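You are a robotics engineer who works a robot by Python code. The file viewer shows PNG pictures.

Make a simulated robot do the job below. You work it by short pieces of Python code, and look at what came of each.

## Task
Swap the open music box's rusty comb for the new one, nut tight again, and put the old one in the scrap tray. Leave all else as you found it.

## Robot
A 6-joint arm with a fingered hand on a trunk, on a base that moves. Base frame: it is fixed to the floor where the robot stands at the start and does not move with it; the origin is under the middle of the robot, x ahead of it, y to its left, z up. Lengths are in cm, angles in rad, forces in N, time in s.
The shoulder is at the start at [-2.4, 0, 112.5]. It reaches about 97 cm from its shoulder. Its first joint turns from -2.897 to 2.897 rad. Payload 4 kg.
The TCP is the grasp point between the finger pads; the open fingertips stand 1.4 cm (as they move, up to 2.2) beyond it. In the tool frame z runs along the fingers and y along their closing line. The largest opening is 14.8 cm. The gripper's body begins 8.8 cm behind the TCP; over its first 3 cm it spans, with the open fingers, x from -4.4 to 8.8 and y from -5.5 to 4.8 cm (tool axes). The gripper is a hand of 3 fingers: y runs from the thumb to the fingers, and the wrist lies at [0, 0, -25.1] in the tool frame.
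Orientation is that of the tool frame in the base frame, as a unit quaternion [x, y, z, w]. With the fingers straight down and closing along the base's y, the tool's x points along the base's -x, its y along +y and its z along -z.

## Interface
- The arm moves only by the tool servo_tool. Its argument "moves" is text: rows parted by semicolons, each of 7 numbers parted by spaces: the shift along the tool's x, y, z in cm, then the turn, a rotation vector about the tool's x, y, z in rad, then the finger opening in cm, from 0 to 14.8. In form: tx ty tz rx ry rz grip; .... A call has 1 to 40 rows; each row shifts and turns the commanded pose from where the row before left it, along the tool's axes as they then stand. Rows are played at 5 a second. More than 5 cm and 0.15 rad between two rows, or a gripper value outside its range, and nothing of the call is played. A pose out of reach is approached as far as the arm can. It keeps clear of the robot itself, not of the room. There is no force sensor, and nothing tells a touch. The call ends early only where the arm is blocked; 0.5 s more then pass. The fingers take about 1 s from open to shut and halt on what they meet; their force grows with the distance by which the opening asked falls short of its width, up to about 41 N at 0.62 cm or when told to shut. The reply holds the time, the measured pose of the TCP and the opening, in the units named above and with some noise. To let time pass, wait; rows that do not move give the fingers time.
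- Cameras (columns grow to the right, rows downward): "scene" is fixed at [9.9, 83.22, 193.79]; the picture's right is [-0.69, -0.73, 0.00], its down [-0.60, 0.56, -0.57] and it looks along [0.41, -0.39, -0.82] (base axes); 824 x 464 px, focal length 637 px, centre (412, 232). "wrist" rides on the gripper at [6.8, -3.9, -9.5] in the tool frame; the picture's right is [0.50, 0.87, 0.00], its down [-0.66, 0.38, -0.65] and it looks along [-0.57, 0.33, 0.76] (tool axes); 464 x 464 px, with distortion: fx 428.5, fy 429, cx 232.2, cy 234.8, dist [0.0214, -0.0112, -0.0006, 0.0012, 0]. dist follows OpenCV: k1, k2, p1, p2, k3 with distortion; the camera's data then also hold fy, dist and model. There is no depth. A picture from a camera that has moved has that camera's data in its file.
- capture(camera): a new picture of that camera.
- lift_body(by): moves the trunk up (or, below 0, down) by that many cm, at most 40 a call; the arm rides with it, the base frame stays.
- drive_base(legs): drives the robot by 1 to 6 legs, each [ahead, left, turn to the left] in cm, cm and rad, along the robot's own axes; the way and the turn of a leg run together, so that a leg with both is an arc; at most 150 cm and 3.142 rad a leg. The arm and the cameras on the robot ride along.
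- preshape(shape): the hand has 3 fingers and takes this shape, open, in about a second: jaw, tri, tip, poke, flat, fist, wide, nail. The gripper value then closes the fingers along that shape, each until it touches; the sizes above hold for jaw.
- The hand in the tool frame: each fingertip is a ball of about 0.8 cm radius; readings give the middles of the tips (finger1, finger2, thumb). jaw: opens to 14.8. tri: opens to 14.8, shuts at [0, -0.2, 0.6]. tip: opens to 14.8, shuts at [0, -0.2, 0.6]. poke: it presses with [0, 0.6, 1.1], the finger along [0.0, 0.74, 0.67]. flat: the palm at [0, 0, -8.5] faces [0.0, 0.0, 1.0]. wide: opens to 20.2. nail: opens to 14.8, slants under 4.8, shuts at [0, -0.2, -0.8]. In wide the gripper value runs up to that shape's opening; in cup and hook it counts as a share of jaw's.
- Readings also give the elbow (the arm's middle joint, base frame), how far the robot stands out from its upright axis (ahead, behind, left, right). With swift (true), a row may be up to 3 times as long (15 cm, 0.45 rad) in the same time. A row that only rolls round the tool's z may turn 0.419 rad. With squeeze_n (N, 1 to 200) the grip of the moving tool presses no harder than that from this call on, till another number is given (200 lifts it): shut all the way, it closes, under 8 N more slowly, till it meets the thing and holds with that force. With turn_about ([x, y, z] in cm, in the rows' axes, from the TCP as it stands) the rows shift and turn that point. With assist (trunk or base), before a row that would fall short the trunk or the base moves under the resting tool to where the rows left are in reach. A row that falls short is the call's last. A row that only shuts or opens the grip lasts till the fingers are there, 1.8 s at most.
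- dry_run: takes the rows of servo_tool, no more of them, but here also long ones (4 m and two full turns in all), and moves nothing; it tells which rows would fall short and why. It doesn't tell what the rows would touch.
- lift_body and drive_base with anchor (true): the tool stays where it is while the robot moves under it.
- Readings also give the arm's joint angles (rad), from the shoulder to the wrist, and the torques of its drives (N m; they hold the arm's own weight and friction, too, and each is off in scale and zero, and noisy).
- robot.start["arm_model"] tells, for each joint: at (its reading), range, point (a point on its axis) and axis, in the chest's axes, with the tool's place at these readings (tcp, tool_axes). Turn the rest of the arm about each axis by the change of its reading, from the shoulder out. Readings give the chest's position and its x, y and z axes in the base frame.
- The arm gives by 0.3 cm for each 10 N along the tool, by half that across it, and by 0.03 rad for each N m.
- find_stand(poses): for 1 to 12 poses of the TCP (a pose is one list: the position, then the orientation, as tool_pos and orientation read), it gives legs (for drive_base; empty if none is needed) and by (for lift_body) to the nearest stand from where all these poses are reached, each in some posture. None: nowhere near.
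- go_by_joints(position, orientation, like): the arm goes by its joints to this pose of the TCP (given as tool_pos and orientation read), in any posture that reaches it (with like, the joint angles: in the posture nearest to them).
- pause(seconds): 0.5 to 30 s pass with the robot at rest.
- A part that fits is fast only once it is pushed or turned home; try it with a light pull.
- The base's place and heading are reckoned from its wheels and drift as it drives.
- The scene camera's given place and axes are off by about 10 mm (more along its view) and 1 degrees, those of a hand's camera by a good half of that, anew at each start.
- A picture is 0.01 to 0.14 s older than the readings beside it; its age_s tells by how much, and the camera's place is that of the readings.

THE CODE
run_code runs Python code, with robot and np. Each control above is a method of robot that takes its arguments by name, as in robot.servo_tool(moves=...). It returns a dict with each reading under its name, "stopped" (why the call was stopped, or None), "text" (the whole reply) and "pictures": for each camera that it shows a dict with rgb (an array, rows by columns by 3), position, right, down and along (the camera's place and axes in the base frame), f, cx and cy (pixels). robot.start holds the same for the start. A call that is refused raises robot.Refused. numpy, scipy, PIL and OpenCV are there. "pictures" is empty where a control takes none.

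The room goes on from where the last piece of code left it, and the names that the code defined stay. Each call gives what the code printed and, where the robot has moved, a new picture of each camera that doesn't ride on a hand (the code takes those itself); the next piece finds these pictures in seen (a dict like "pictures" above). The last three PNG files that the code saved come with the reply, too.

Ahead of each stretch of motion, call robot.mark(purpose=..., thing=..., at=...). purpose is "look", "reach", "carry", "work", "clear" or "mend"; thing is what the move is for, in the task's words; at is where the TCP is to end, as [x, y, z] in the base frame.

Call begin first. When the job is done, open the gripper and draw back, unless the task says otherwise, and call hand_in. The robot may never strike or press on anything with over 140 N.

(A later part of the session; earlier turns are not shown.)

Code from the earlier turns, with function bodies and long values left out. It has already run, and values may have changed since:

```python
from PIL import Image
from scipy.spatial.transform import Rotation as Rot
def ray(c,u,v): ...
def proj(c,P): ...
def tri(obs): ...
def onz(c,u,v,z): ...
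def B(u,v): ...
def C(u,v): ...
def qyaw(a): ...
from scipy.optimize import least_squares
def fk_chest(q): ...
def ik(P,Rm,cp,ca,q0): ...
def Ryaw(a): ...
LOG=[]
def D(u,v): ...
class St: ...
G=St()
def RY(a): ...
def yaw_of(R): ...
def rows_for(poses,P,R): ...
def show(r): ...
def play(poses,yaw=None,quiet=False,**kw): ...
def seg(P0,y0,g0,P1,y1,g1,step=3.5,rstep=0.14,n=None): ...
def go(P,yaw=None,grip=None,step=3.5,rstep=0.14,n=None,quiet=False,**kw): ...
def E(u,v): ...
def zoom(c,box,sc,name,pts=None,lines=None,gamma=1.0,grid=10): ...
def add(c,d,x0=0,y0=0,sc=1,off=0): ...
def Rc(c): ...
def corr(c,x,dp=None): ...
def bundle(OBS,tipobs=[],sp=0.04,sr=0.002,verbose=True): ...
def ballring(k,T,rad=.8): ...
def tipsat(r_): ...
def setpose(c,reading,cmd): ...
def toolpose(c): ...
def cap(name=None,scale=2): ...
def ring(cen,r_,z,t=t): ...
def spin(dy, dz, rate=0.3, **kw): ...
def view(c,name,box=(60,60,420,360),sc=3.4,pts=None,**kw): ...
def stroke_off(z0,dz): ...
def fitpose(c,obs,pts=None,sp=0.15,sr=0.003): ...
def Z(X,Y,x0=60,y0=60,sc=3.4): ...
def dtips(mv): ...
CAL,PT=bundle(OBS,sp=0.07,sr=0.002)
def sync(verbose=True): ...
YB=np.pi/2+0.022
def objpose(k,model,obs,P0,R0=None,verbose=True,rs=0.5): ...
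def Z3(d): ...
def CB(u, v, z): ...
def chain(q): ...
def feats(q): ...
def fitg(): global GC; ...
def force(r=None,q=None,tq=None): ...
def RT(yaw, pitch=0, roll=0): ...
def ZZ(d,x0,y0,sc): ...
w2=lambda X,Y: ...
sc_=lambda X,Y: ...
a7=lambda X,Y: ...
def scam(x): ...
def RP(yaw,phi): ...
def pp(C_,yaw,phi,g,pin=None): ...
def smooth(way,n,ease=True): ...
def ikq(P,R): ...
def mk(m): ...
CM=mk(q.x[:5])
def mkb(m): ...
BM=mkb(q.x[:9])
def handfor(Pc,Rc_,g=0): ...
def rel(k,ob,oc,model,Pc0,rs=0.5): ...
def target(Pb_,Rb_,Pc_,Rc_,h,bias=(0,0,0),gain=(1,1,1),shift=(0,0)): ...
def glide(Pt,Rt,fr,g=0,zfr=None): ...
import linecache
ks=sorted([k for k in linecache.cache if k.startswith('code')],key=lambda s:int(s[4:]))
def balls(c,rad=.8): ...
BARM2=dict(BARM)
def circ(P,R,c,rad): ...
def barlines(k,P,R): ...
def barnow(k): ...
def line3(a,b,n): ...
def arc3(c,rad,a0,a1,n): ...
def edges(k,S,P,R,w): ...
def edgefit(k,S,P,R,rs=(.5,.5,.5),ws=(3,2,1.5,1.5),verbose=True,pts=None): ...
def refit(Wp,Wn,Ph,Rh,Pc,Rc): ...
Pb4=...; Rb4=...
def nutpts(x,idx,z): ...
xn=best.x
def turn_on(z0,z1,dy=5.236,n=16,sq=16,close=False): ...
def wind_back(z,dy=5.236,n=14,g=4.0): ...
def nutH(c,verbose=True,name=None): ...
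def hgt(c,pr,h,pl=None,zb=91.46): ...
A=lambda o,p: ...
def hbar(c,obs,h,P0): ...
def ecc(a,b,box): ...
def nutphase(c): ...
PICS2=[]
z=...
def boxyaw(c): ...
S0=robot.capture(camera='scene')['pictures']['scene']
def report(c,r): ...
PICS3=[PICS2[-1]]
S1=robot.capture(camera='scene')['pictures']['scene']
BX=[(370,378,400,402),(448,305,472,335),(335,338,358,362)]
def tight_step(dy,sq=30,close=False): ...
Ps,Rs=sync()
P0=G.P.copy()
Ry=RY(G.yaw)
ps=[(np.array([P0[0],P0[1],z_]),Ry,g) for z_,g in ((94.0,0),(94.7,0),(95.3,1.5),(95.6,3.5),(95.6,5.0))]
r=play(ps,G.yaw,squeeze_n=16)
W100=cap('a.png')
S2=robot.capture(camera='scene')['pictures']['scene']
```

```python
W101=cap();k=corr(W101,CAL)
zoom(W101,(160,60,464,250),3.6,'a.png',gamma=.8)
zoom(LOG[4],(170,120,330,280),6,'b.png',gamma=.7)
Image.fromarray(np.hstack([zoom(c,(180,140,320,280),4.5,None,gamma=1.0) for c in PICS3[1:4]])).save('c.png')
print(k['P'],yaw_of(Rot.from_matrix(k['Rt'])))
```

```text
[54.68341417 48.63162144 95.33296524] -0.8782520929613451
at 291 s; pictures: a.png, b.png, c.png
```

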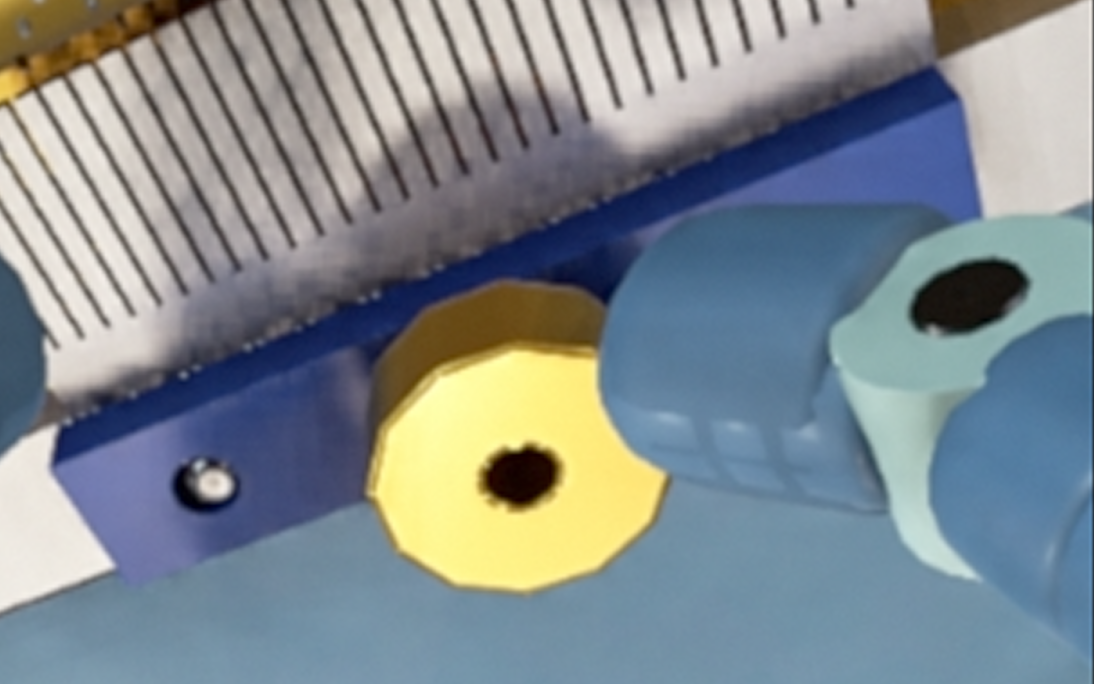

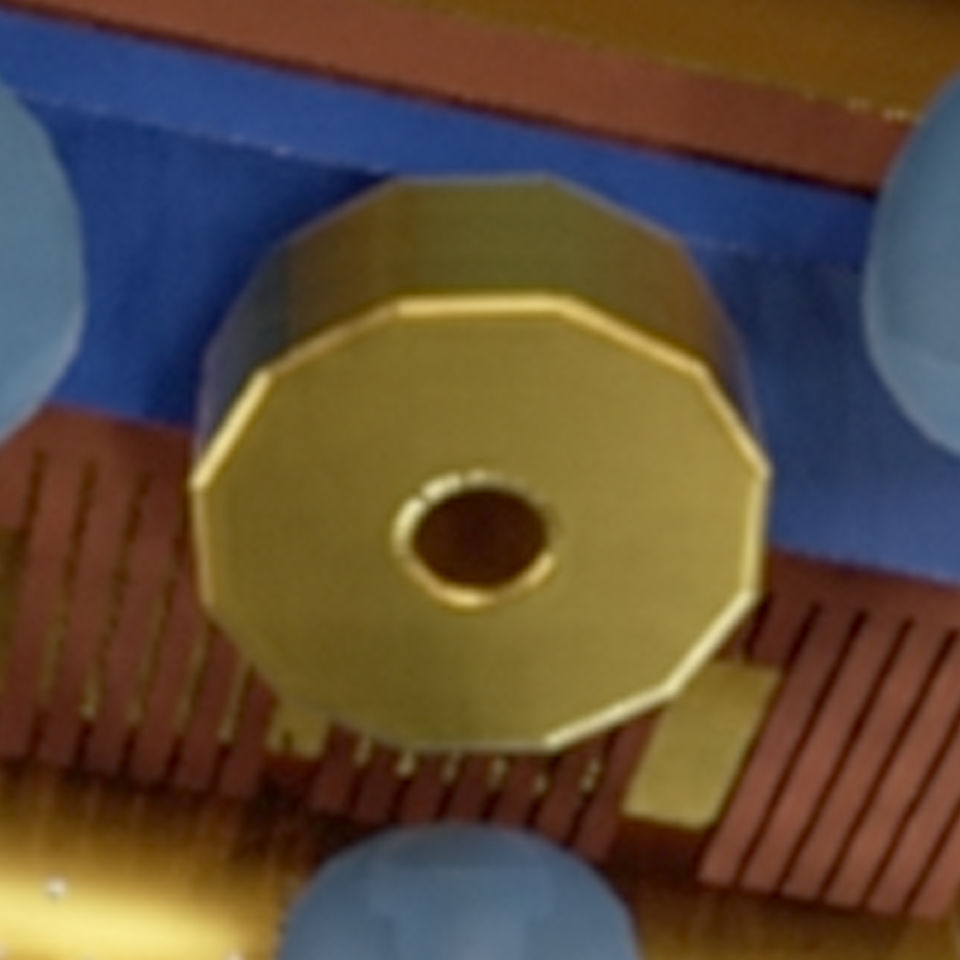

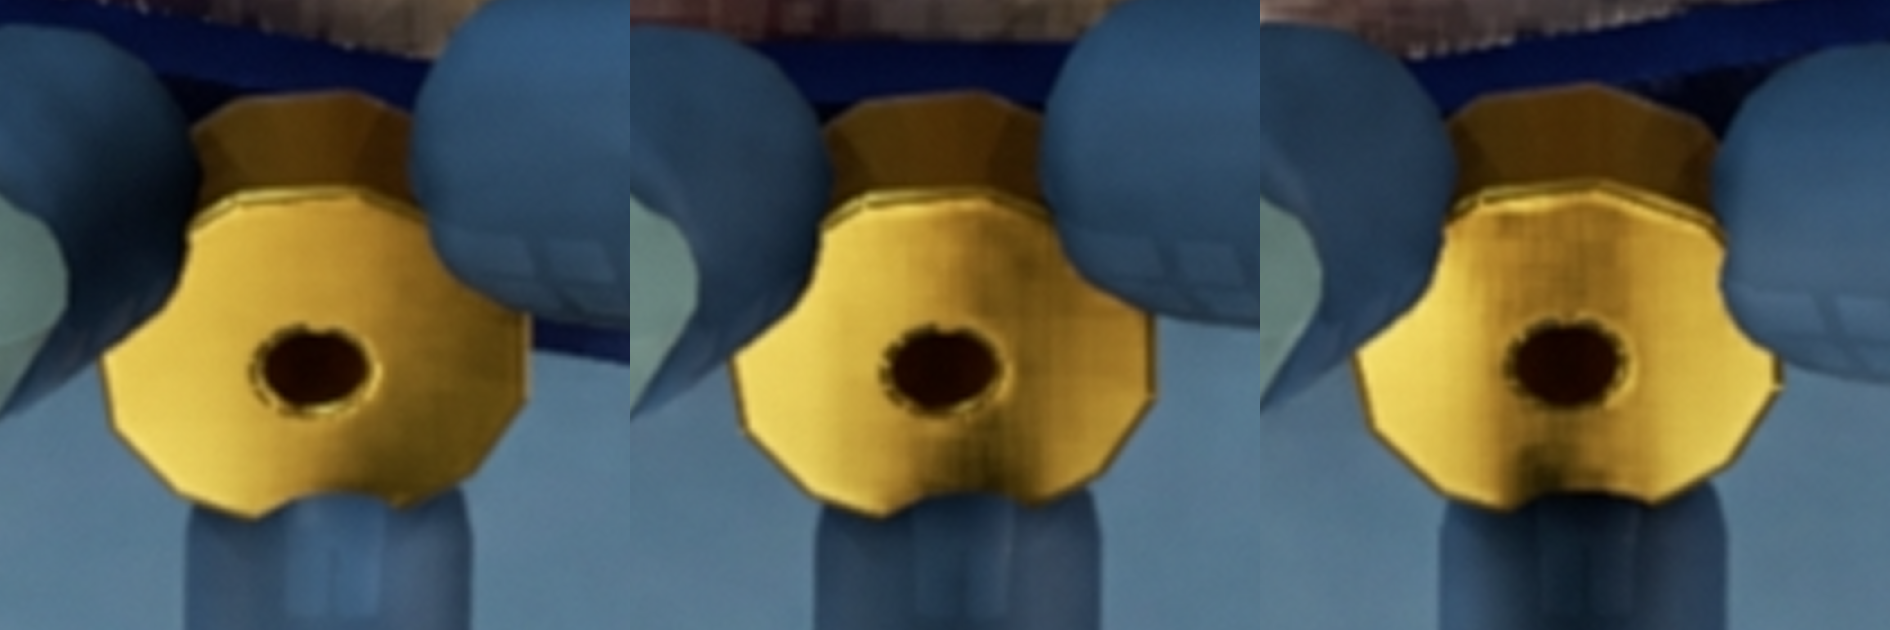

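```python
def nutfit(c,V,C0):
    k=corr(c,CAL)
    def f(x): return np.ravel([proj(k,x[:3]+nutpts([xn[0],0,x[3]],[i],0)[0])[0]-uv for i,uv in V.items()])
    s=min([least_squares(f,np.r_[C0,a]) for a in np.arange(0,6.28,.8)],key=lambda s:s.cost)
    return s.x[:3],np.degrees(s.x[3]),np.abs(s.fun).max()
cases={'found':(LOG[4],ZZ({0:(397,298),1:(561,294),2:(702,365),3:(771,470),4:(760,598),5:(680,693),6:(552,750),7:(412,750),9:(205,603),10:(192,485),11:(265,372)},170,120,6)),
 's1':(PICS3[1],ZZ({0:(240,192),1:(361,187),4:(530,400),5:(474,477),7:(254,521),8:(176,495),9:(110,432),10:(101,357)},180,140,4.5)),
 's2':(PICS3[2],ZZ({0:(236,192),1:(355,188),4:(527,398),5:(476,473),7:(252,519),8:(176,494),9:(113,432),10:(100,358)},180,140,4.5)),
 's3':(PICS3[3],ZZ({0:(218,190),1:(336,180),2:(440,213),4:(523,387),5:(475,463),6:(395,507),7:(250,516),8:(174,494),9:(108,430),10:(94,355)},180,140,4.5))}
for n,(c,V) in cases.items():
    P_,a,e=nutfit(c,V,[54.6,48.7,93.2]);print(n,P_.round(2),'cw angle rel. box mod 30: %.1f'%((-(a-np.degrees(YB)))%30),round(e,1))
BM2=dict(BARM2);BM2['pinR']=BM['pinR']
Pb6,Rb6=objpose(k,BM2,ZZ(dict(bRF=(53,465),bRFb=(60,424),bRB=(127,588),bLF=(961,99),bLFb=(936,64),hR=(206,485)),160,60,3.6),[54.8,50.6,91.5],rs=np.array([.002,.002,.5]))
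yb6=np.degrees(np.arctan2(Rb6[1,0],Rb6[0,0]))
P6,a,e=nutfit(W101,ZZ({0:(511,343),4:(657,524),5:(602,573),6:(527,592),7:(452,585),8:(395,550),9:(367,495),10:(381,428),11:(434,372)},160,60,3.6),[54.8,50.6,93.2])
print('now',P6.round(2),'box yaw',yb6,'cw angle rel. box mod 30: %.1f'%((-(a-yb6))%30),round(e,1),'hole',onz(k,*Z(521,476,160,60,3.6),Pb6[2]+1.68))
```

```text
found [54.6  48.8  93.03] cw angle rel. box mod 30: 29.9 0.6
s1 [54.73 48.67 93.11] cw angle rel. box mod 30: 29.7 4.0
s2 [54.78 48.64 93.02] cw angle rel. box mod 30: 10.1 4.7
s3 [54.84 48.61 93.02] cw angle rel. box mod 30: 17.5 5.8
pos [55.78 50.16 91.56] rot deg (roll,pitch,yaw) [-0.   0.   3.4] res 0.9 sd [0.011 0.006 0.018 0.002 0.002 0.002]
now [55.86 50.21 93.22] box yaw 94.67558453354214 cw angle rel. box mod 30: 16.6 0.9 hole [55.84 50.21 93.24]
at 291 s; pictures: none, as the robot has not moved
```

```python
Ps,Rs=sync();G.P,G.R=Ps,Rs;G.yaw=yaw_of(Rs)
kP=np.mean([corr(dict(c,_d=np.zeros(3)),CAL)['P'] for c in (W100,W101)]+[np.array(G.last['tool_pos'])],0)
N6=(P6+onz(k,*Z(521,476,160,60,3.6),P6[2]))/2*.6+np.r_[Pb6[:2],P6[2]]*.4
tgt=G.P+(N6-k['P']);print('hand',k['P'].round(2),kP.round(2),'target cmd',tgt.round(2))
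ys=np.arange(G.yaw-.26,G.yaw+.27,.005)
def off_(y):
    d=RY(y).apply([0,-1,0]);return abs((np.degrees(np.arctan2(d[1],d[0]))-a)%30-15)
y1=min(ys,key=off_);print('yaw',y1)
robot.mark(purpose='reach',thing='nut',at=list(np.round(tgt,1)))
P0=G.P.copy();ps=[]
for fxy,fz,g in ((.35,0,5),(.75,.08,5),(1,.35,4.8),(1,.7,4.5),(1,.93,4.2),(1,1,4.0)):
    ps.append((P0+(tgt-P0)*[fxy,fxy,fz],RY(G.yaw+(y1-G.yaw)*fxy),g))
r=play(ps,y1);print(force(r))
W102=cap();k=corr(W102,CAL)
zoom(W102,(110,70,390,330),3.6,'a.png',gamma=.8,pts=proj(k,[k['P']]))
print(k['P'],nutphase(W102))
```

```text
sync [54.712 48.63  95.204] [ 4.263e-01  9.046e-01 -0.000e+00 -1.000e-04] was [54.566 48.729 95.6  ] [0.4263 0.9046 0.     0.    ]
hand [54.68 48.63 95.33] [54.74 48.57 95.19] target cmd [55.86 50.19 93.09]
yaw -0.9958742533565943
t 292.5 pos [55.74, 50.24, 93.18] cmd [55.86 50.19 93.09] q [0.477, 0.879, 0.001, 0.002] yaw -0.994/-0.996 open 3.91 stopped None
  tips [[2.44, 1.32, 0.66], [-2.41, 1.37, 0.61], [0.02, -2.86, 0.6]] j [-0.675, 0.576, 0.0, 1.651, -0.119, 0.812, 0.401] tq [-1.02, -19.65, 0.22, -6.4, -0.14, 0.02, 0.04]
(array([ 0.3,  0. , -1. ]), array([ 0.03, -0.83, -0.02,  0.07, -0.01, -0.01]))
[55.79933578 50.20843929 93.13494004] (np.float64(14.461647266156639), np.float64(-0.02788597468021979), np.float64(-1.4503198708510308))
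at 292 s; pictures: scene, a.png
```

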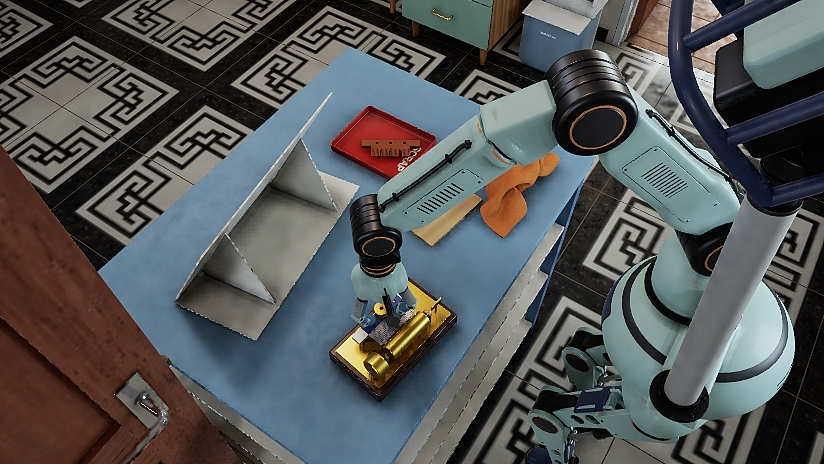

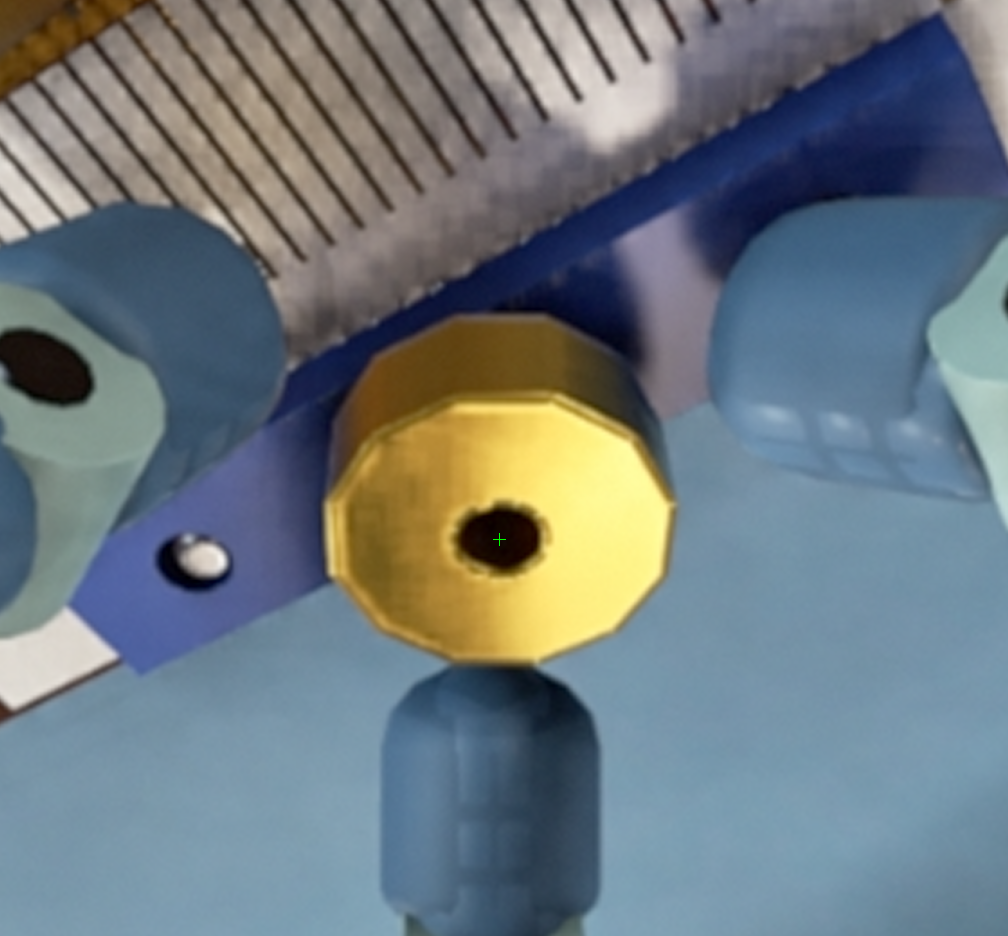

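```python
robot.mark(purpose='work',thing='nut',at=list(np.round(G.P,1)))
S0=robot.capture(camera='scene')['pictures']['scene']
BX=[(368,380,398,404),(440,305,462,335),(326,342,350,366)]
PT_=G.P.copy();PICS4=[W102]
def tstep(dy,g=1.75,sq=30,close=False):
    y=G.yaw
    ps=([(PT_,RY(y),g)] if close else [])+seg(PT_,y,g,PT_,y-dy,g,n=2)
    r=play(ps,y-dy,squeeze_n=sq);print(force(r));PICS4.append(cap());report(PICS4[-1],r)
    S1=robot.capture(camera='scene')['pictures']['scene'];m=[ecc(S0,S1,b)[0] for b in BX];print('   box shift px',m)
    return r
report(W102,G.last)
r=tstep(.14,close=True)
Image.fromarray(np.hstack([zoom(c,(170,130,330,290),5,None,gamma=1.0) for c in PICS4[-2:]])).save('a.png')
```

```text
yaw -56.9 phase 14.5 nut cw angle mod 30: 11.3  finger lag [-1.6  0.4  0.4] tq7 0.04
t 294.2 pos [55.7, 50.21, 93.13] cmd [55.86 50.19 93.09] q [0.539, 0.843, 0.001, 0.002] yaw -1.138/-1.136 open 2.94 stopped None
  tips [[1.75, 0.65, 0.37], [-1.37, 1.03, 0.46], [-0.02, -1.89, 0.38]] j [-0.674, 0.578, 0.0, 1.651, -0.119, 0.81, 0.546] tq [-0.2, -21.31, 0.29, -7.6, -0.62, 0.12, 0.06]
(array([-1.5,  1.5, -4.5]), array([ 0.85, -2.47, -1.23, -0.41,  0.09,  0.01]))
   yaw -65.2 phase 2.9 nut cw angle mod 30: 8.1  finger lag [-9.6 -6.9 -0.6] tq7 0.06
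   box shift px [array([0., 0.]), array([0., 0.]), array([0., 0.])]
at 294 s; pictures: scene, a.png
```

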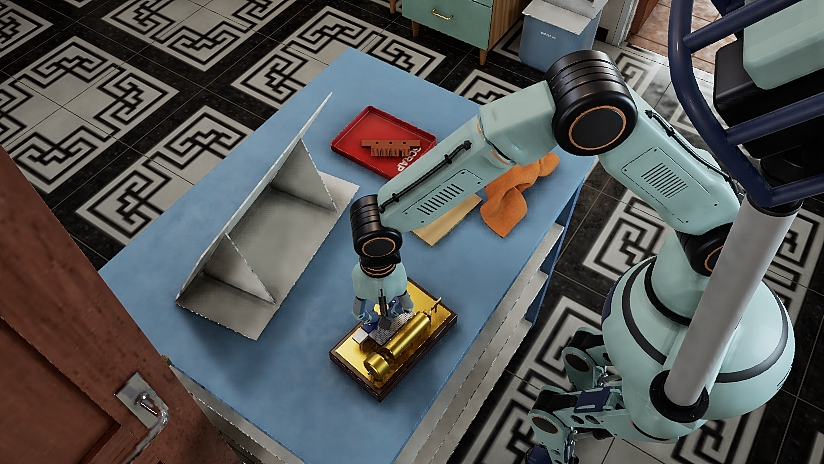

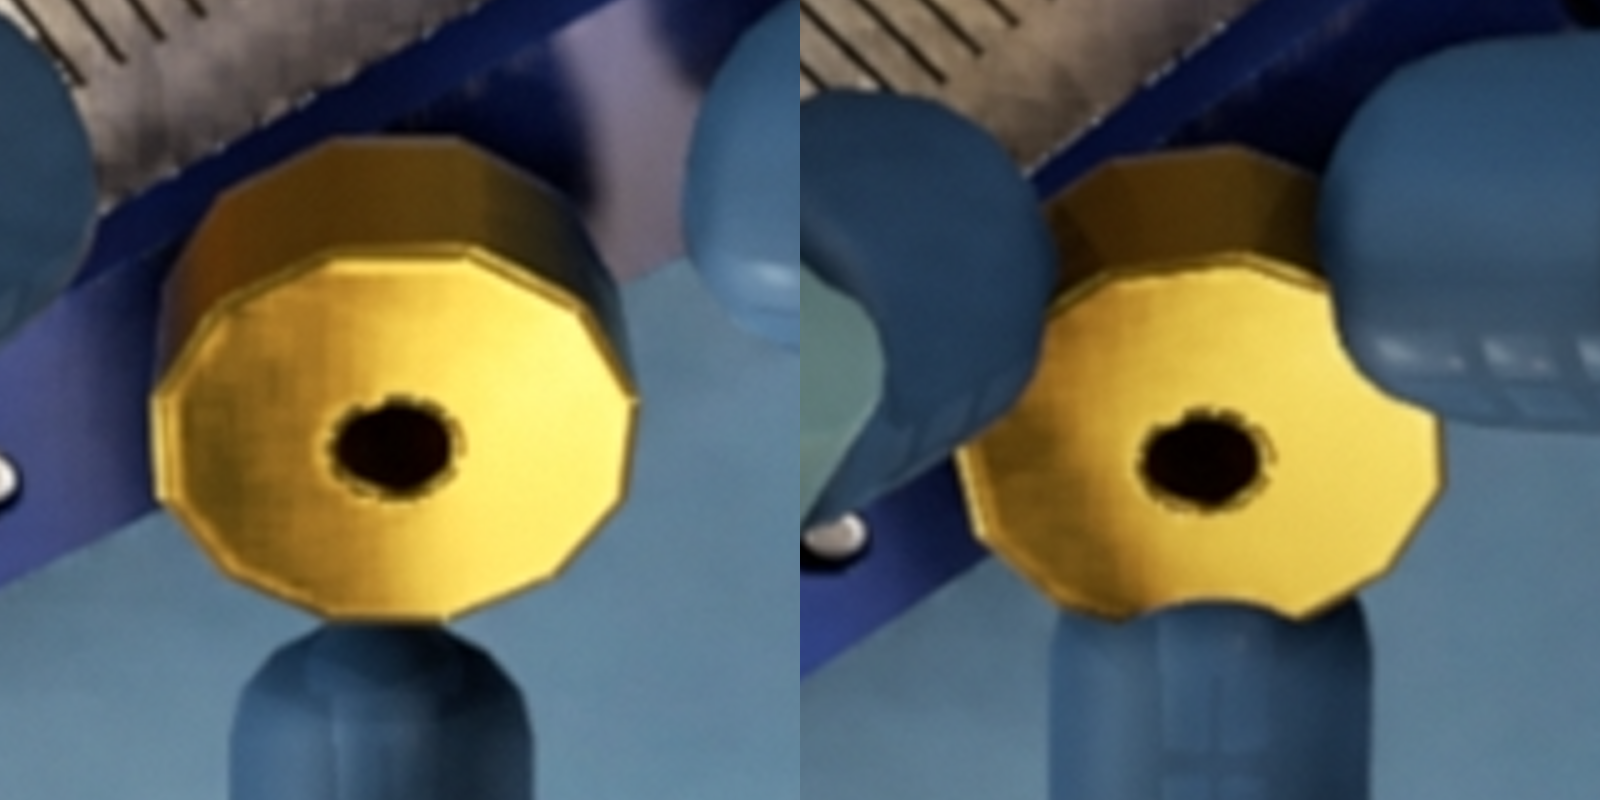

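```python
r=tstep(.14)
Image.fromarray(np.hstack([zoom(c,(170,130,330,290),5,None,gamma=1.0) for c in PICS4[-2:]])).save('a.png')
```

```text
t 295.6 pos [55.68, 50.26, 93.14] cmd [55.86 50.19 93.09] q [0.592, 0.806, 0.001, 0.001] yaw -1.267/-1.276 open 2.97 stopped None
  tips [[1.7, 0.66, 0.38], [-1.43, 1.08, 0.36], [-0.05, -1.67, 0.3]] j [-0.675, 0.576, 0.0, 1.653, -0.119, 0.81, 0.675] tq [0.6, -22.13, 0.23, -6.95, -0.43, 0.75, 0.21]
(array([-0. ,  3.6, -6.7]), array([ 1.65, -3.31, -0.58, -0.22,  0.72,  0.16]))
   yaw -72.6 phase 29.1 nut cw angle mod 30: 11.7  finger lag [-8.8 -7.1 -1.7] tq7 0.21
   box shift px [array([0., 0.]), array([0., 0.]), array([0., 0.])]
at 296 s; pictures: scene, a.png
```

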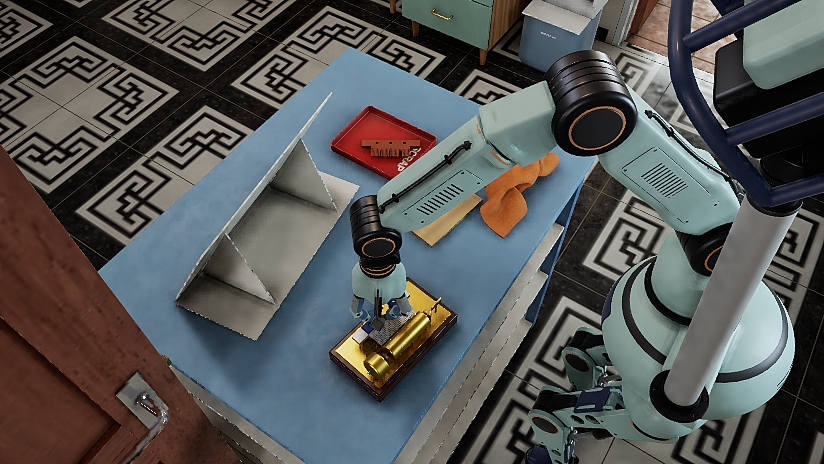

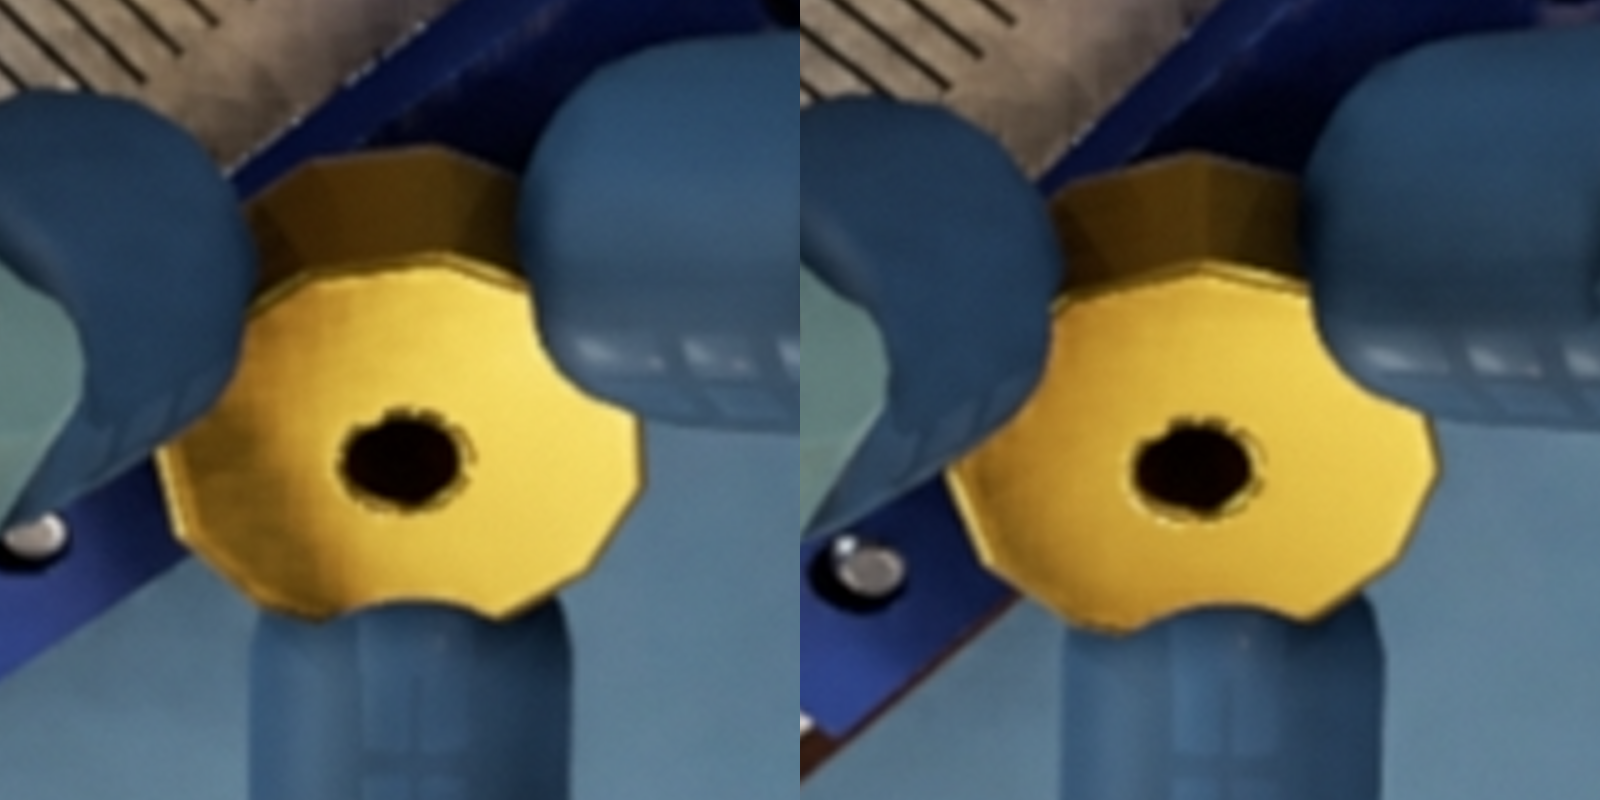

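```python
r=tstep(.14)
Image.fromarray(np.hstack([zoom(c,(170,130,330,290),5,None,gamma=1.0) for c in PICS4[-2:]])).save('a.png')
```

```text
t 296.4 pos [55.83, 50.24, 92.91] cmd [55.86 50.19 93.09] q [0.645, 0.764, 0.002, 0.002] yaw -1.402/-1.416 open 2.97 stopped None
  tips [[1.68, 0.5, 0.33], [-1.21, 1.13, 0.26], [-0.05, -1.67, 0.3]] j [-0.675, 0.576, 0.0, 1.653, -0.12, 0.808, 0.812] tq [0.77, -21.13, 0.17, -6.65, -0.41, 0.89, 0.42]
(array([ 0.1,  3.9, -5.6]), array([ 1.82, -2.31, -0.28, -0.2 ,  0.86,  0.37]))
   yaw -80.3 phase 22.9 nut cw angle mod 30: 13.2  finger lag [-13.4 -13.   -1.7] tq7 0.42
   box shift px [array([0., 0.]), array([0., 0.]), array([0., 0.])]
at 296 s; pictures: scene, a.png
```

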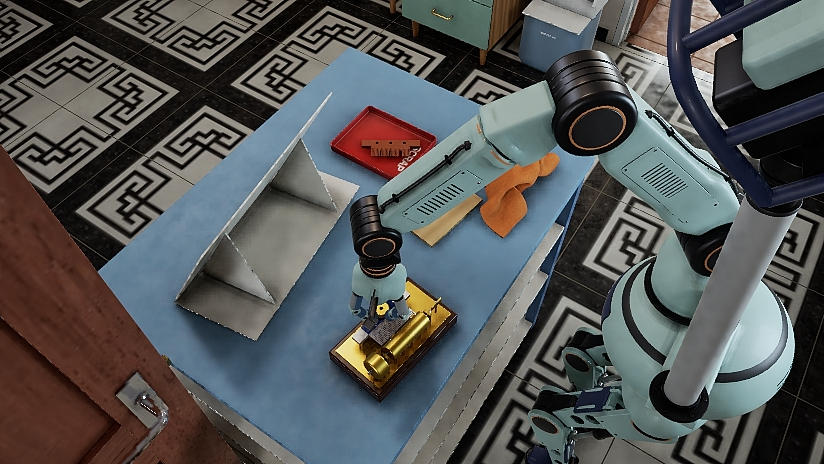

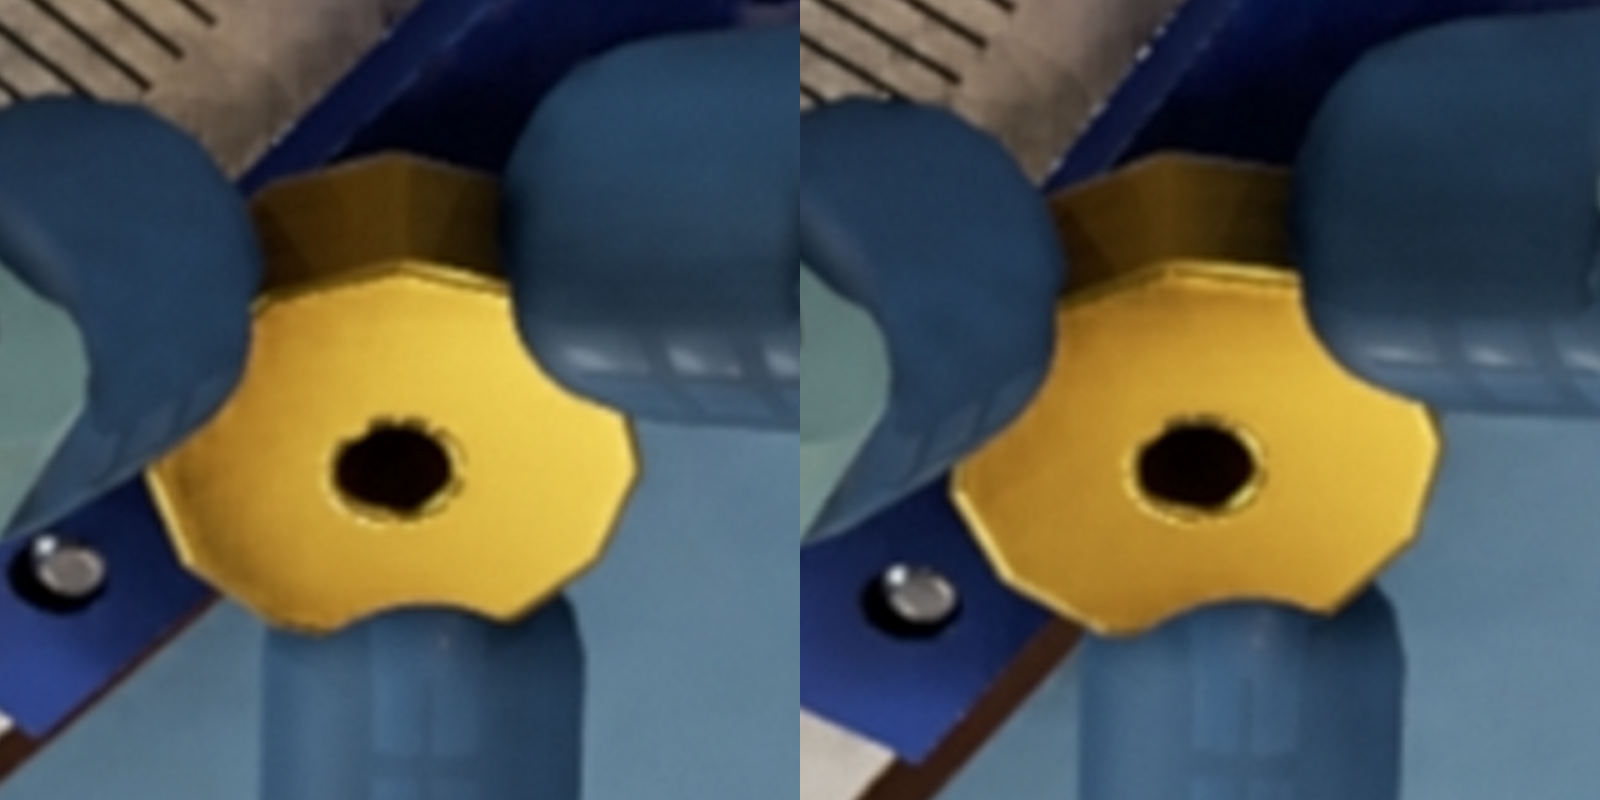

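```python
r=tstep(.10)
Image.fromarray(np.hstack([zoom(c,(170,130,330,290),5,None,gamma=1.0) for c in PICS4[-2:]])).save('a.png')
```

```text
t 297.1 pos [55.85, 50.26, 92.91] cmd [55.86 50.19 93.09] q [0.68, 0.734, 0.002, 0.001] yaw -1.494/-1.516 open 2.97 stopped None
  tips [[1.68, 0.5, 0.33], [-1.42, 1.19, 0.43], [-0.05, -1.67, 0.3]] j [-0.675, 0.576, 0.0, 1.651, -0.119, 0.81, 0.904] tq [1.4, -21.57, 0.17, -6.89, -0.69, 0.96, 0.51]
(array([-0.9,  4.9, -6.4]), array([ 2.45, -2.75, -0.51, -0.48,  0.93,  0.46]))
   yaw -85.6 phase 19.8 nut cw angle mod 30: 15.5  finger lag [-13.4 -10.   -1.7] tq7 0.51
   box shift px [array([0., 0.]), array([0., 0.]), array([ 0.   , -0.125])]
at 297 s; pictures: scene, a.png
```

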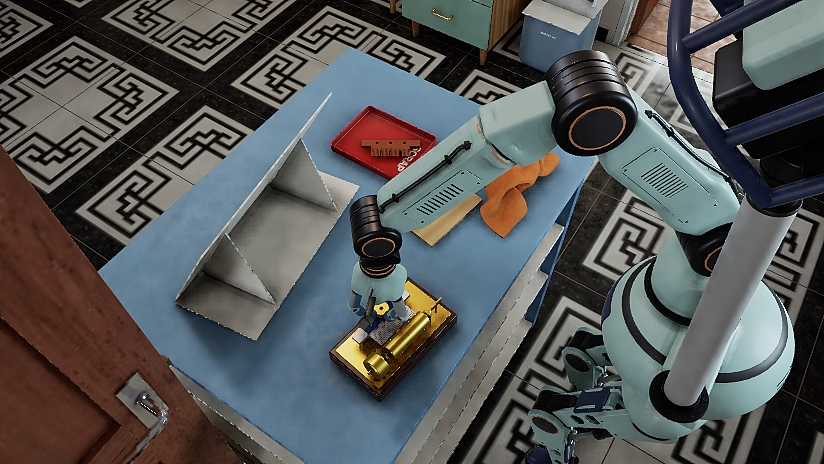

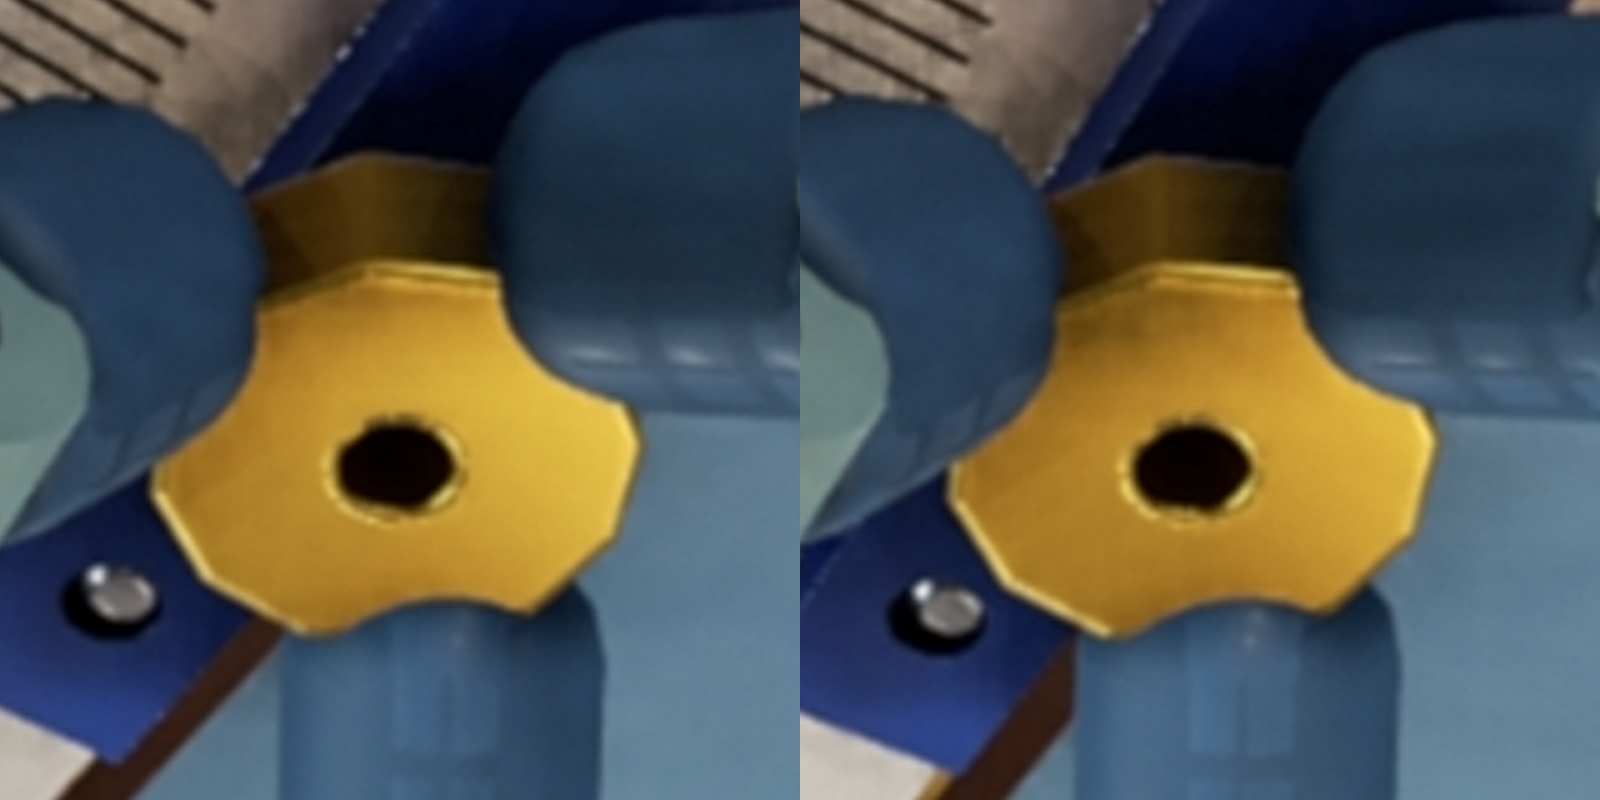

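```python
Image.fromarray(np.hstack([zoom(LOG[i],(170,130,330,290),3,None,gamma=.8) for i in (4,5,6,7)])).save('a.png')
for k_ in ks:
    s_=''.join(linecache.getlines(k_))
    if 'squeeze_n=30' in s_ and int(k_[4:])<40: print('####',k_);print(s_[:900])
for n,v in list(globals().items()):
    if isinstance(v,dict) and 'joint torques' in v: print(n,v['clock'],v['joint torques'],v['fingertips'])
for n in ('GC','IDX'): print(n,globals()[n])
```

```text
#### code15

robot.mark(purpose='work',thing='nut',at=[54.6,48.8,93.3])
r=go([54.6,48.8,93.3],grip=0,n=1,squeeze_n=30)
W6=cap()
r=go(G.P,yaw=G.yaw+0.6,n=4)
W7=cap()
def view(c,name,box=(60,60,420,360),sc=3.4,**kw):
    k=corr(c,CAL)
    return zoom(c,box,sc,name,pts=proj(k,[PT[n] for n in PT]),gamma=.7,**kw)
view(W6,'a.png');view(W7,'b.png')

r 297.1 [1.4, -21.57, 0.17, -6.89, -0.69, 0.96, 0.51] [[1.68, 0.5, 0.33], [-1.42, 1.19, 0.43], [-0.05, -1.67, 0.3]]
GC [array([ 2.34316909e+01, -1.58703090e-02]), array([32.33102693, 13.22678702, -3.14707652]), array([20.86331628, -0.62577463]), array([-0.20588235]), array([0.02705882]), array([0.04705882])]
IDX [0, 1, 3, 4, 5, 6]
at 297 s; pictures: a.png
```

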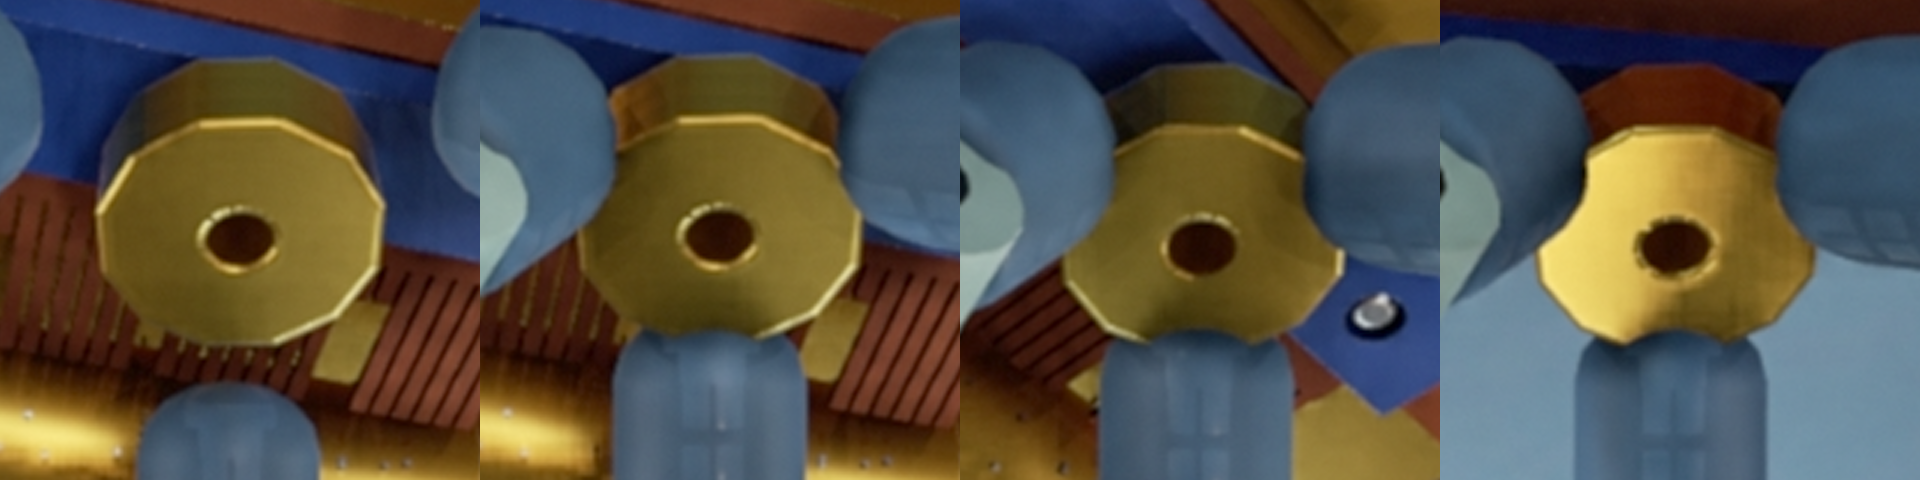

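```python
r=tstep(.10)
Image.fromarray(np.hstack([zoom(c,(170,130,330,290),5,None,gamma=1.0) for c in PICS4[-2:]])).save('a.png')
```

```text
t 297.9 pos [55.85, 50.45, 92.94] cmd [55.86 50.19 93.09] q [0.714, 0.7, 0.002, 0.002] yaw -1.591/-1.616 open 2.91 stopped None
  tips [[1.68, 0.5, 0.33], [-1.4, 1.06, 0.41], [0.0, -1.88, 0.36]] j [-0.675, 0.578, 0.0, 1.649, -0.119, 0.81, 1.004] tq [1.43, -20.44, 0.21, -6.06, -0.46, 1.06, 0.61]
(array([ 0. ,  4.8, -4.4]), array([ 2.48, -1.59,  0.32, -0.25,  1.03,  0.56]))
   yaw -91.4 phase 20.3 nut cw angle mod 30: 21.6  finger lag [-13.4  -7.1   0. ] tq7 0.61
   box shift px [array([-0.125, -0.125]), array([0.125, 0.   ]), array([-0.125, -0.375])]
at 298 s; pictures: scene, a.png
```

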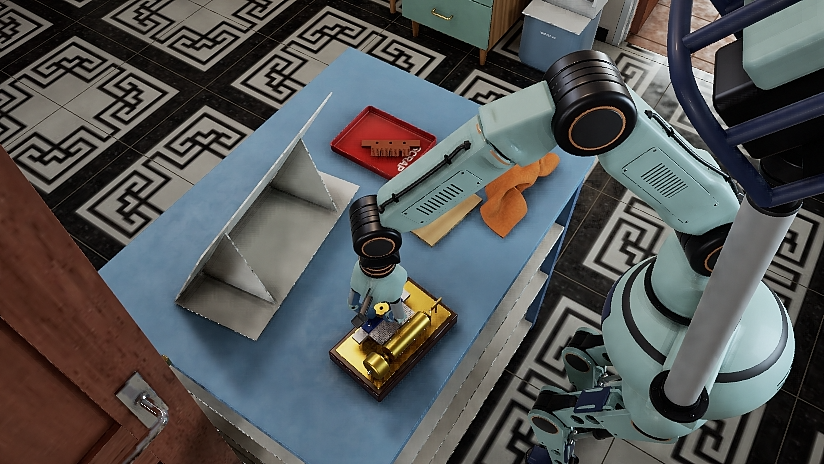

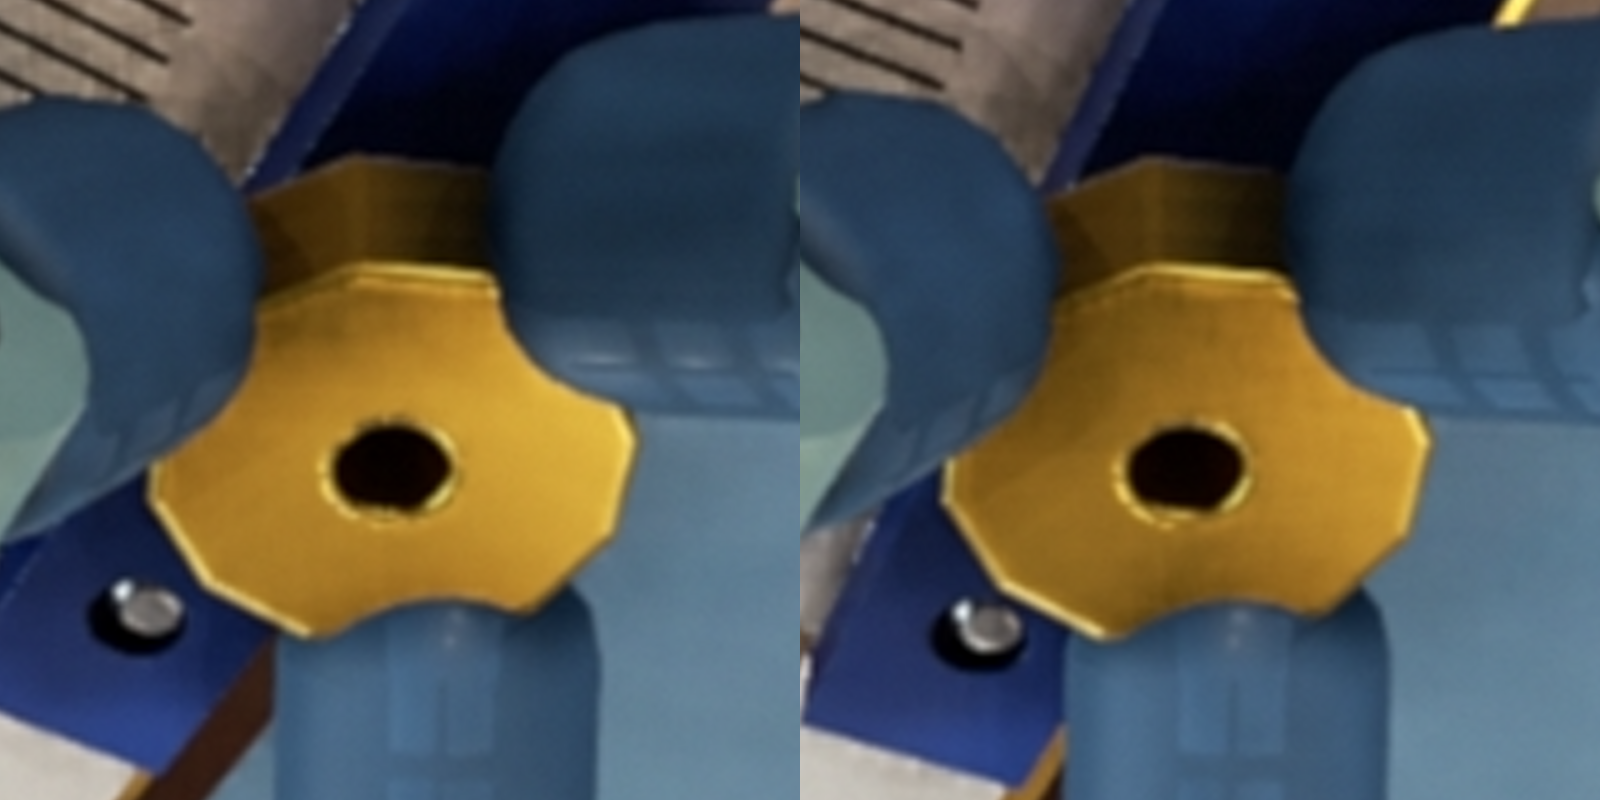

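```python
robot.mark(purpose='clear',thing='nut',at=[48.0,44.0,108.0])
y=G.yaw;P0=PT_.copy()
ps=[(P0,RY(y),4.2),(P0+[0,0,.1],RY(y),4.8)]+[(P0+d,RY(y),g) for d,g in (([0,0,.9],5.2),([0,0,2.4],6),([-.2,-.1,4.2],7.5),([-.7,-.4,6.0],9))]
r=play(ps,y,squeeze_n=200);print(force(r))
W110=cap('a.png')
way=smooth([G.P,[52.8,48.0,103.5],[48,44,108]],7)
ps=[(w_,RY(y),9+5.8*(i+1)/7) for i,w_ in enumerate(way)]
d=robot.dry_run(moves=rows_for(ps,G.P,G.R));print(d['text'][:120])
r=play(ps,y)
W111=cap('b.png')
S3=robot.capture(camera='scene')['pictures']['scene']
Image.fromarray(np.vstack([zoom(s_,(150,60,620,440),2.2,None,gamma=.85) for s_ in (robot.start['pictures']['scene'],S3)])).save('c.png')
```

```text
t 300.8 pos [55.05, 49.76, 99.12] cmd [55.16 49.79 99.09] q [0.721, 0.692, 0.001, 0.001] yaw -1.612/-1.616 open 8.89 stopped None
  tips [[4.49, 2.55, 0.68], [-4.6, 2.54, 0.55], [-0.03, -5.26, 0.56]] j [-0.689, 0.469, 0.0, 1.646, -0.11, 0.925, 1.018] tq [-1.01, -18.03, 0.19, -6.58, -0.19, -0.02, 0.1]
(array([ 0.1, -0. ,  0.2]), array([ 0.03, -0.3 ,  0.25,  0.02, -0.05,  0.05]))
every row is in reach
fingertips at the last pose, as now bent (base frame): [[50.8, 48.4, 107.4], [50.3, 39.3, 107.4], 
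t 302.7 pos [47.97, 44.02, 107.95] cmd [ 48.  44. 108.] q [0.721, 0.692, 0.002, 0.001] yaw -1.612/-1.616 open 14.75 stopped None
  tips [[7.09, 4.13, 0.63], [-7.12, 4.09, 0.54], [0.05, -8.19, 0.63]] j [-0.759, 0.154, 0.0, 1.871, -0.113, 1.019, 1.08] tq [-0.29, -12.86, 0.19, -7.52, -0.06, 0.09, 0.0]
at 303 s; pictures: scene, a.png, b.png, c.png
```

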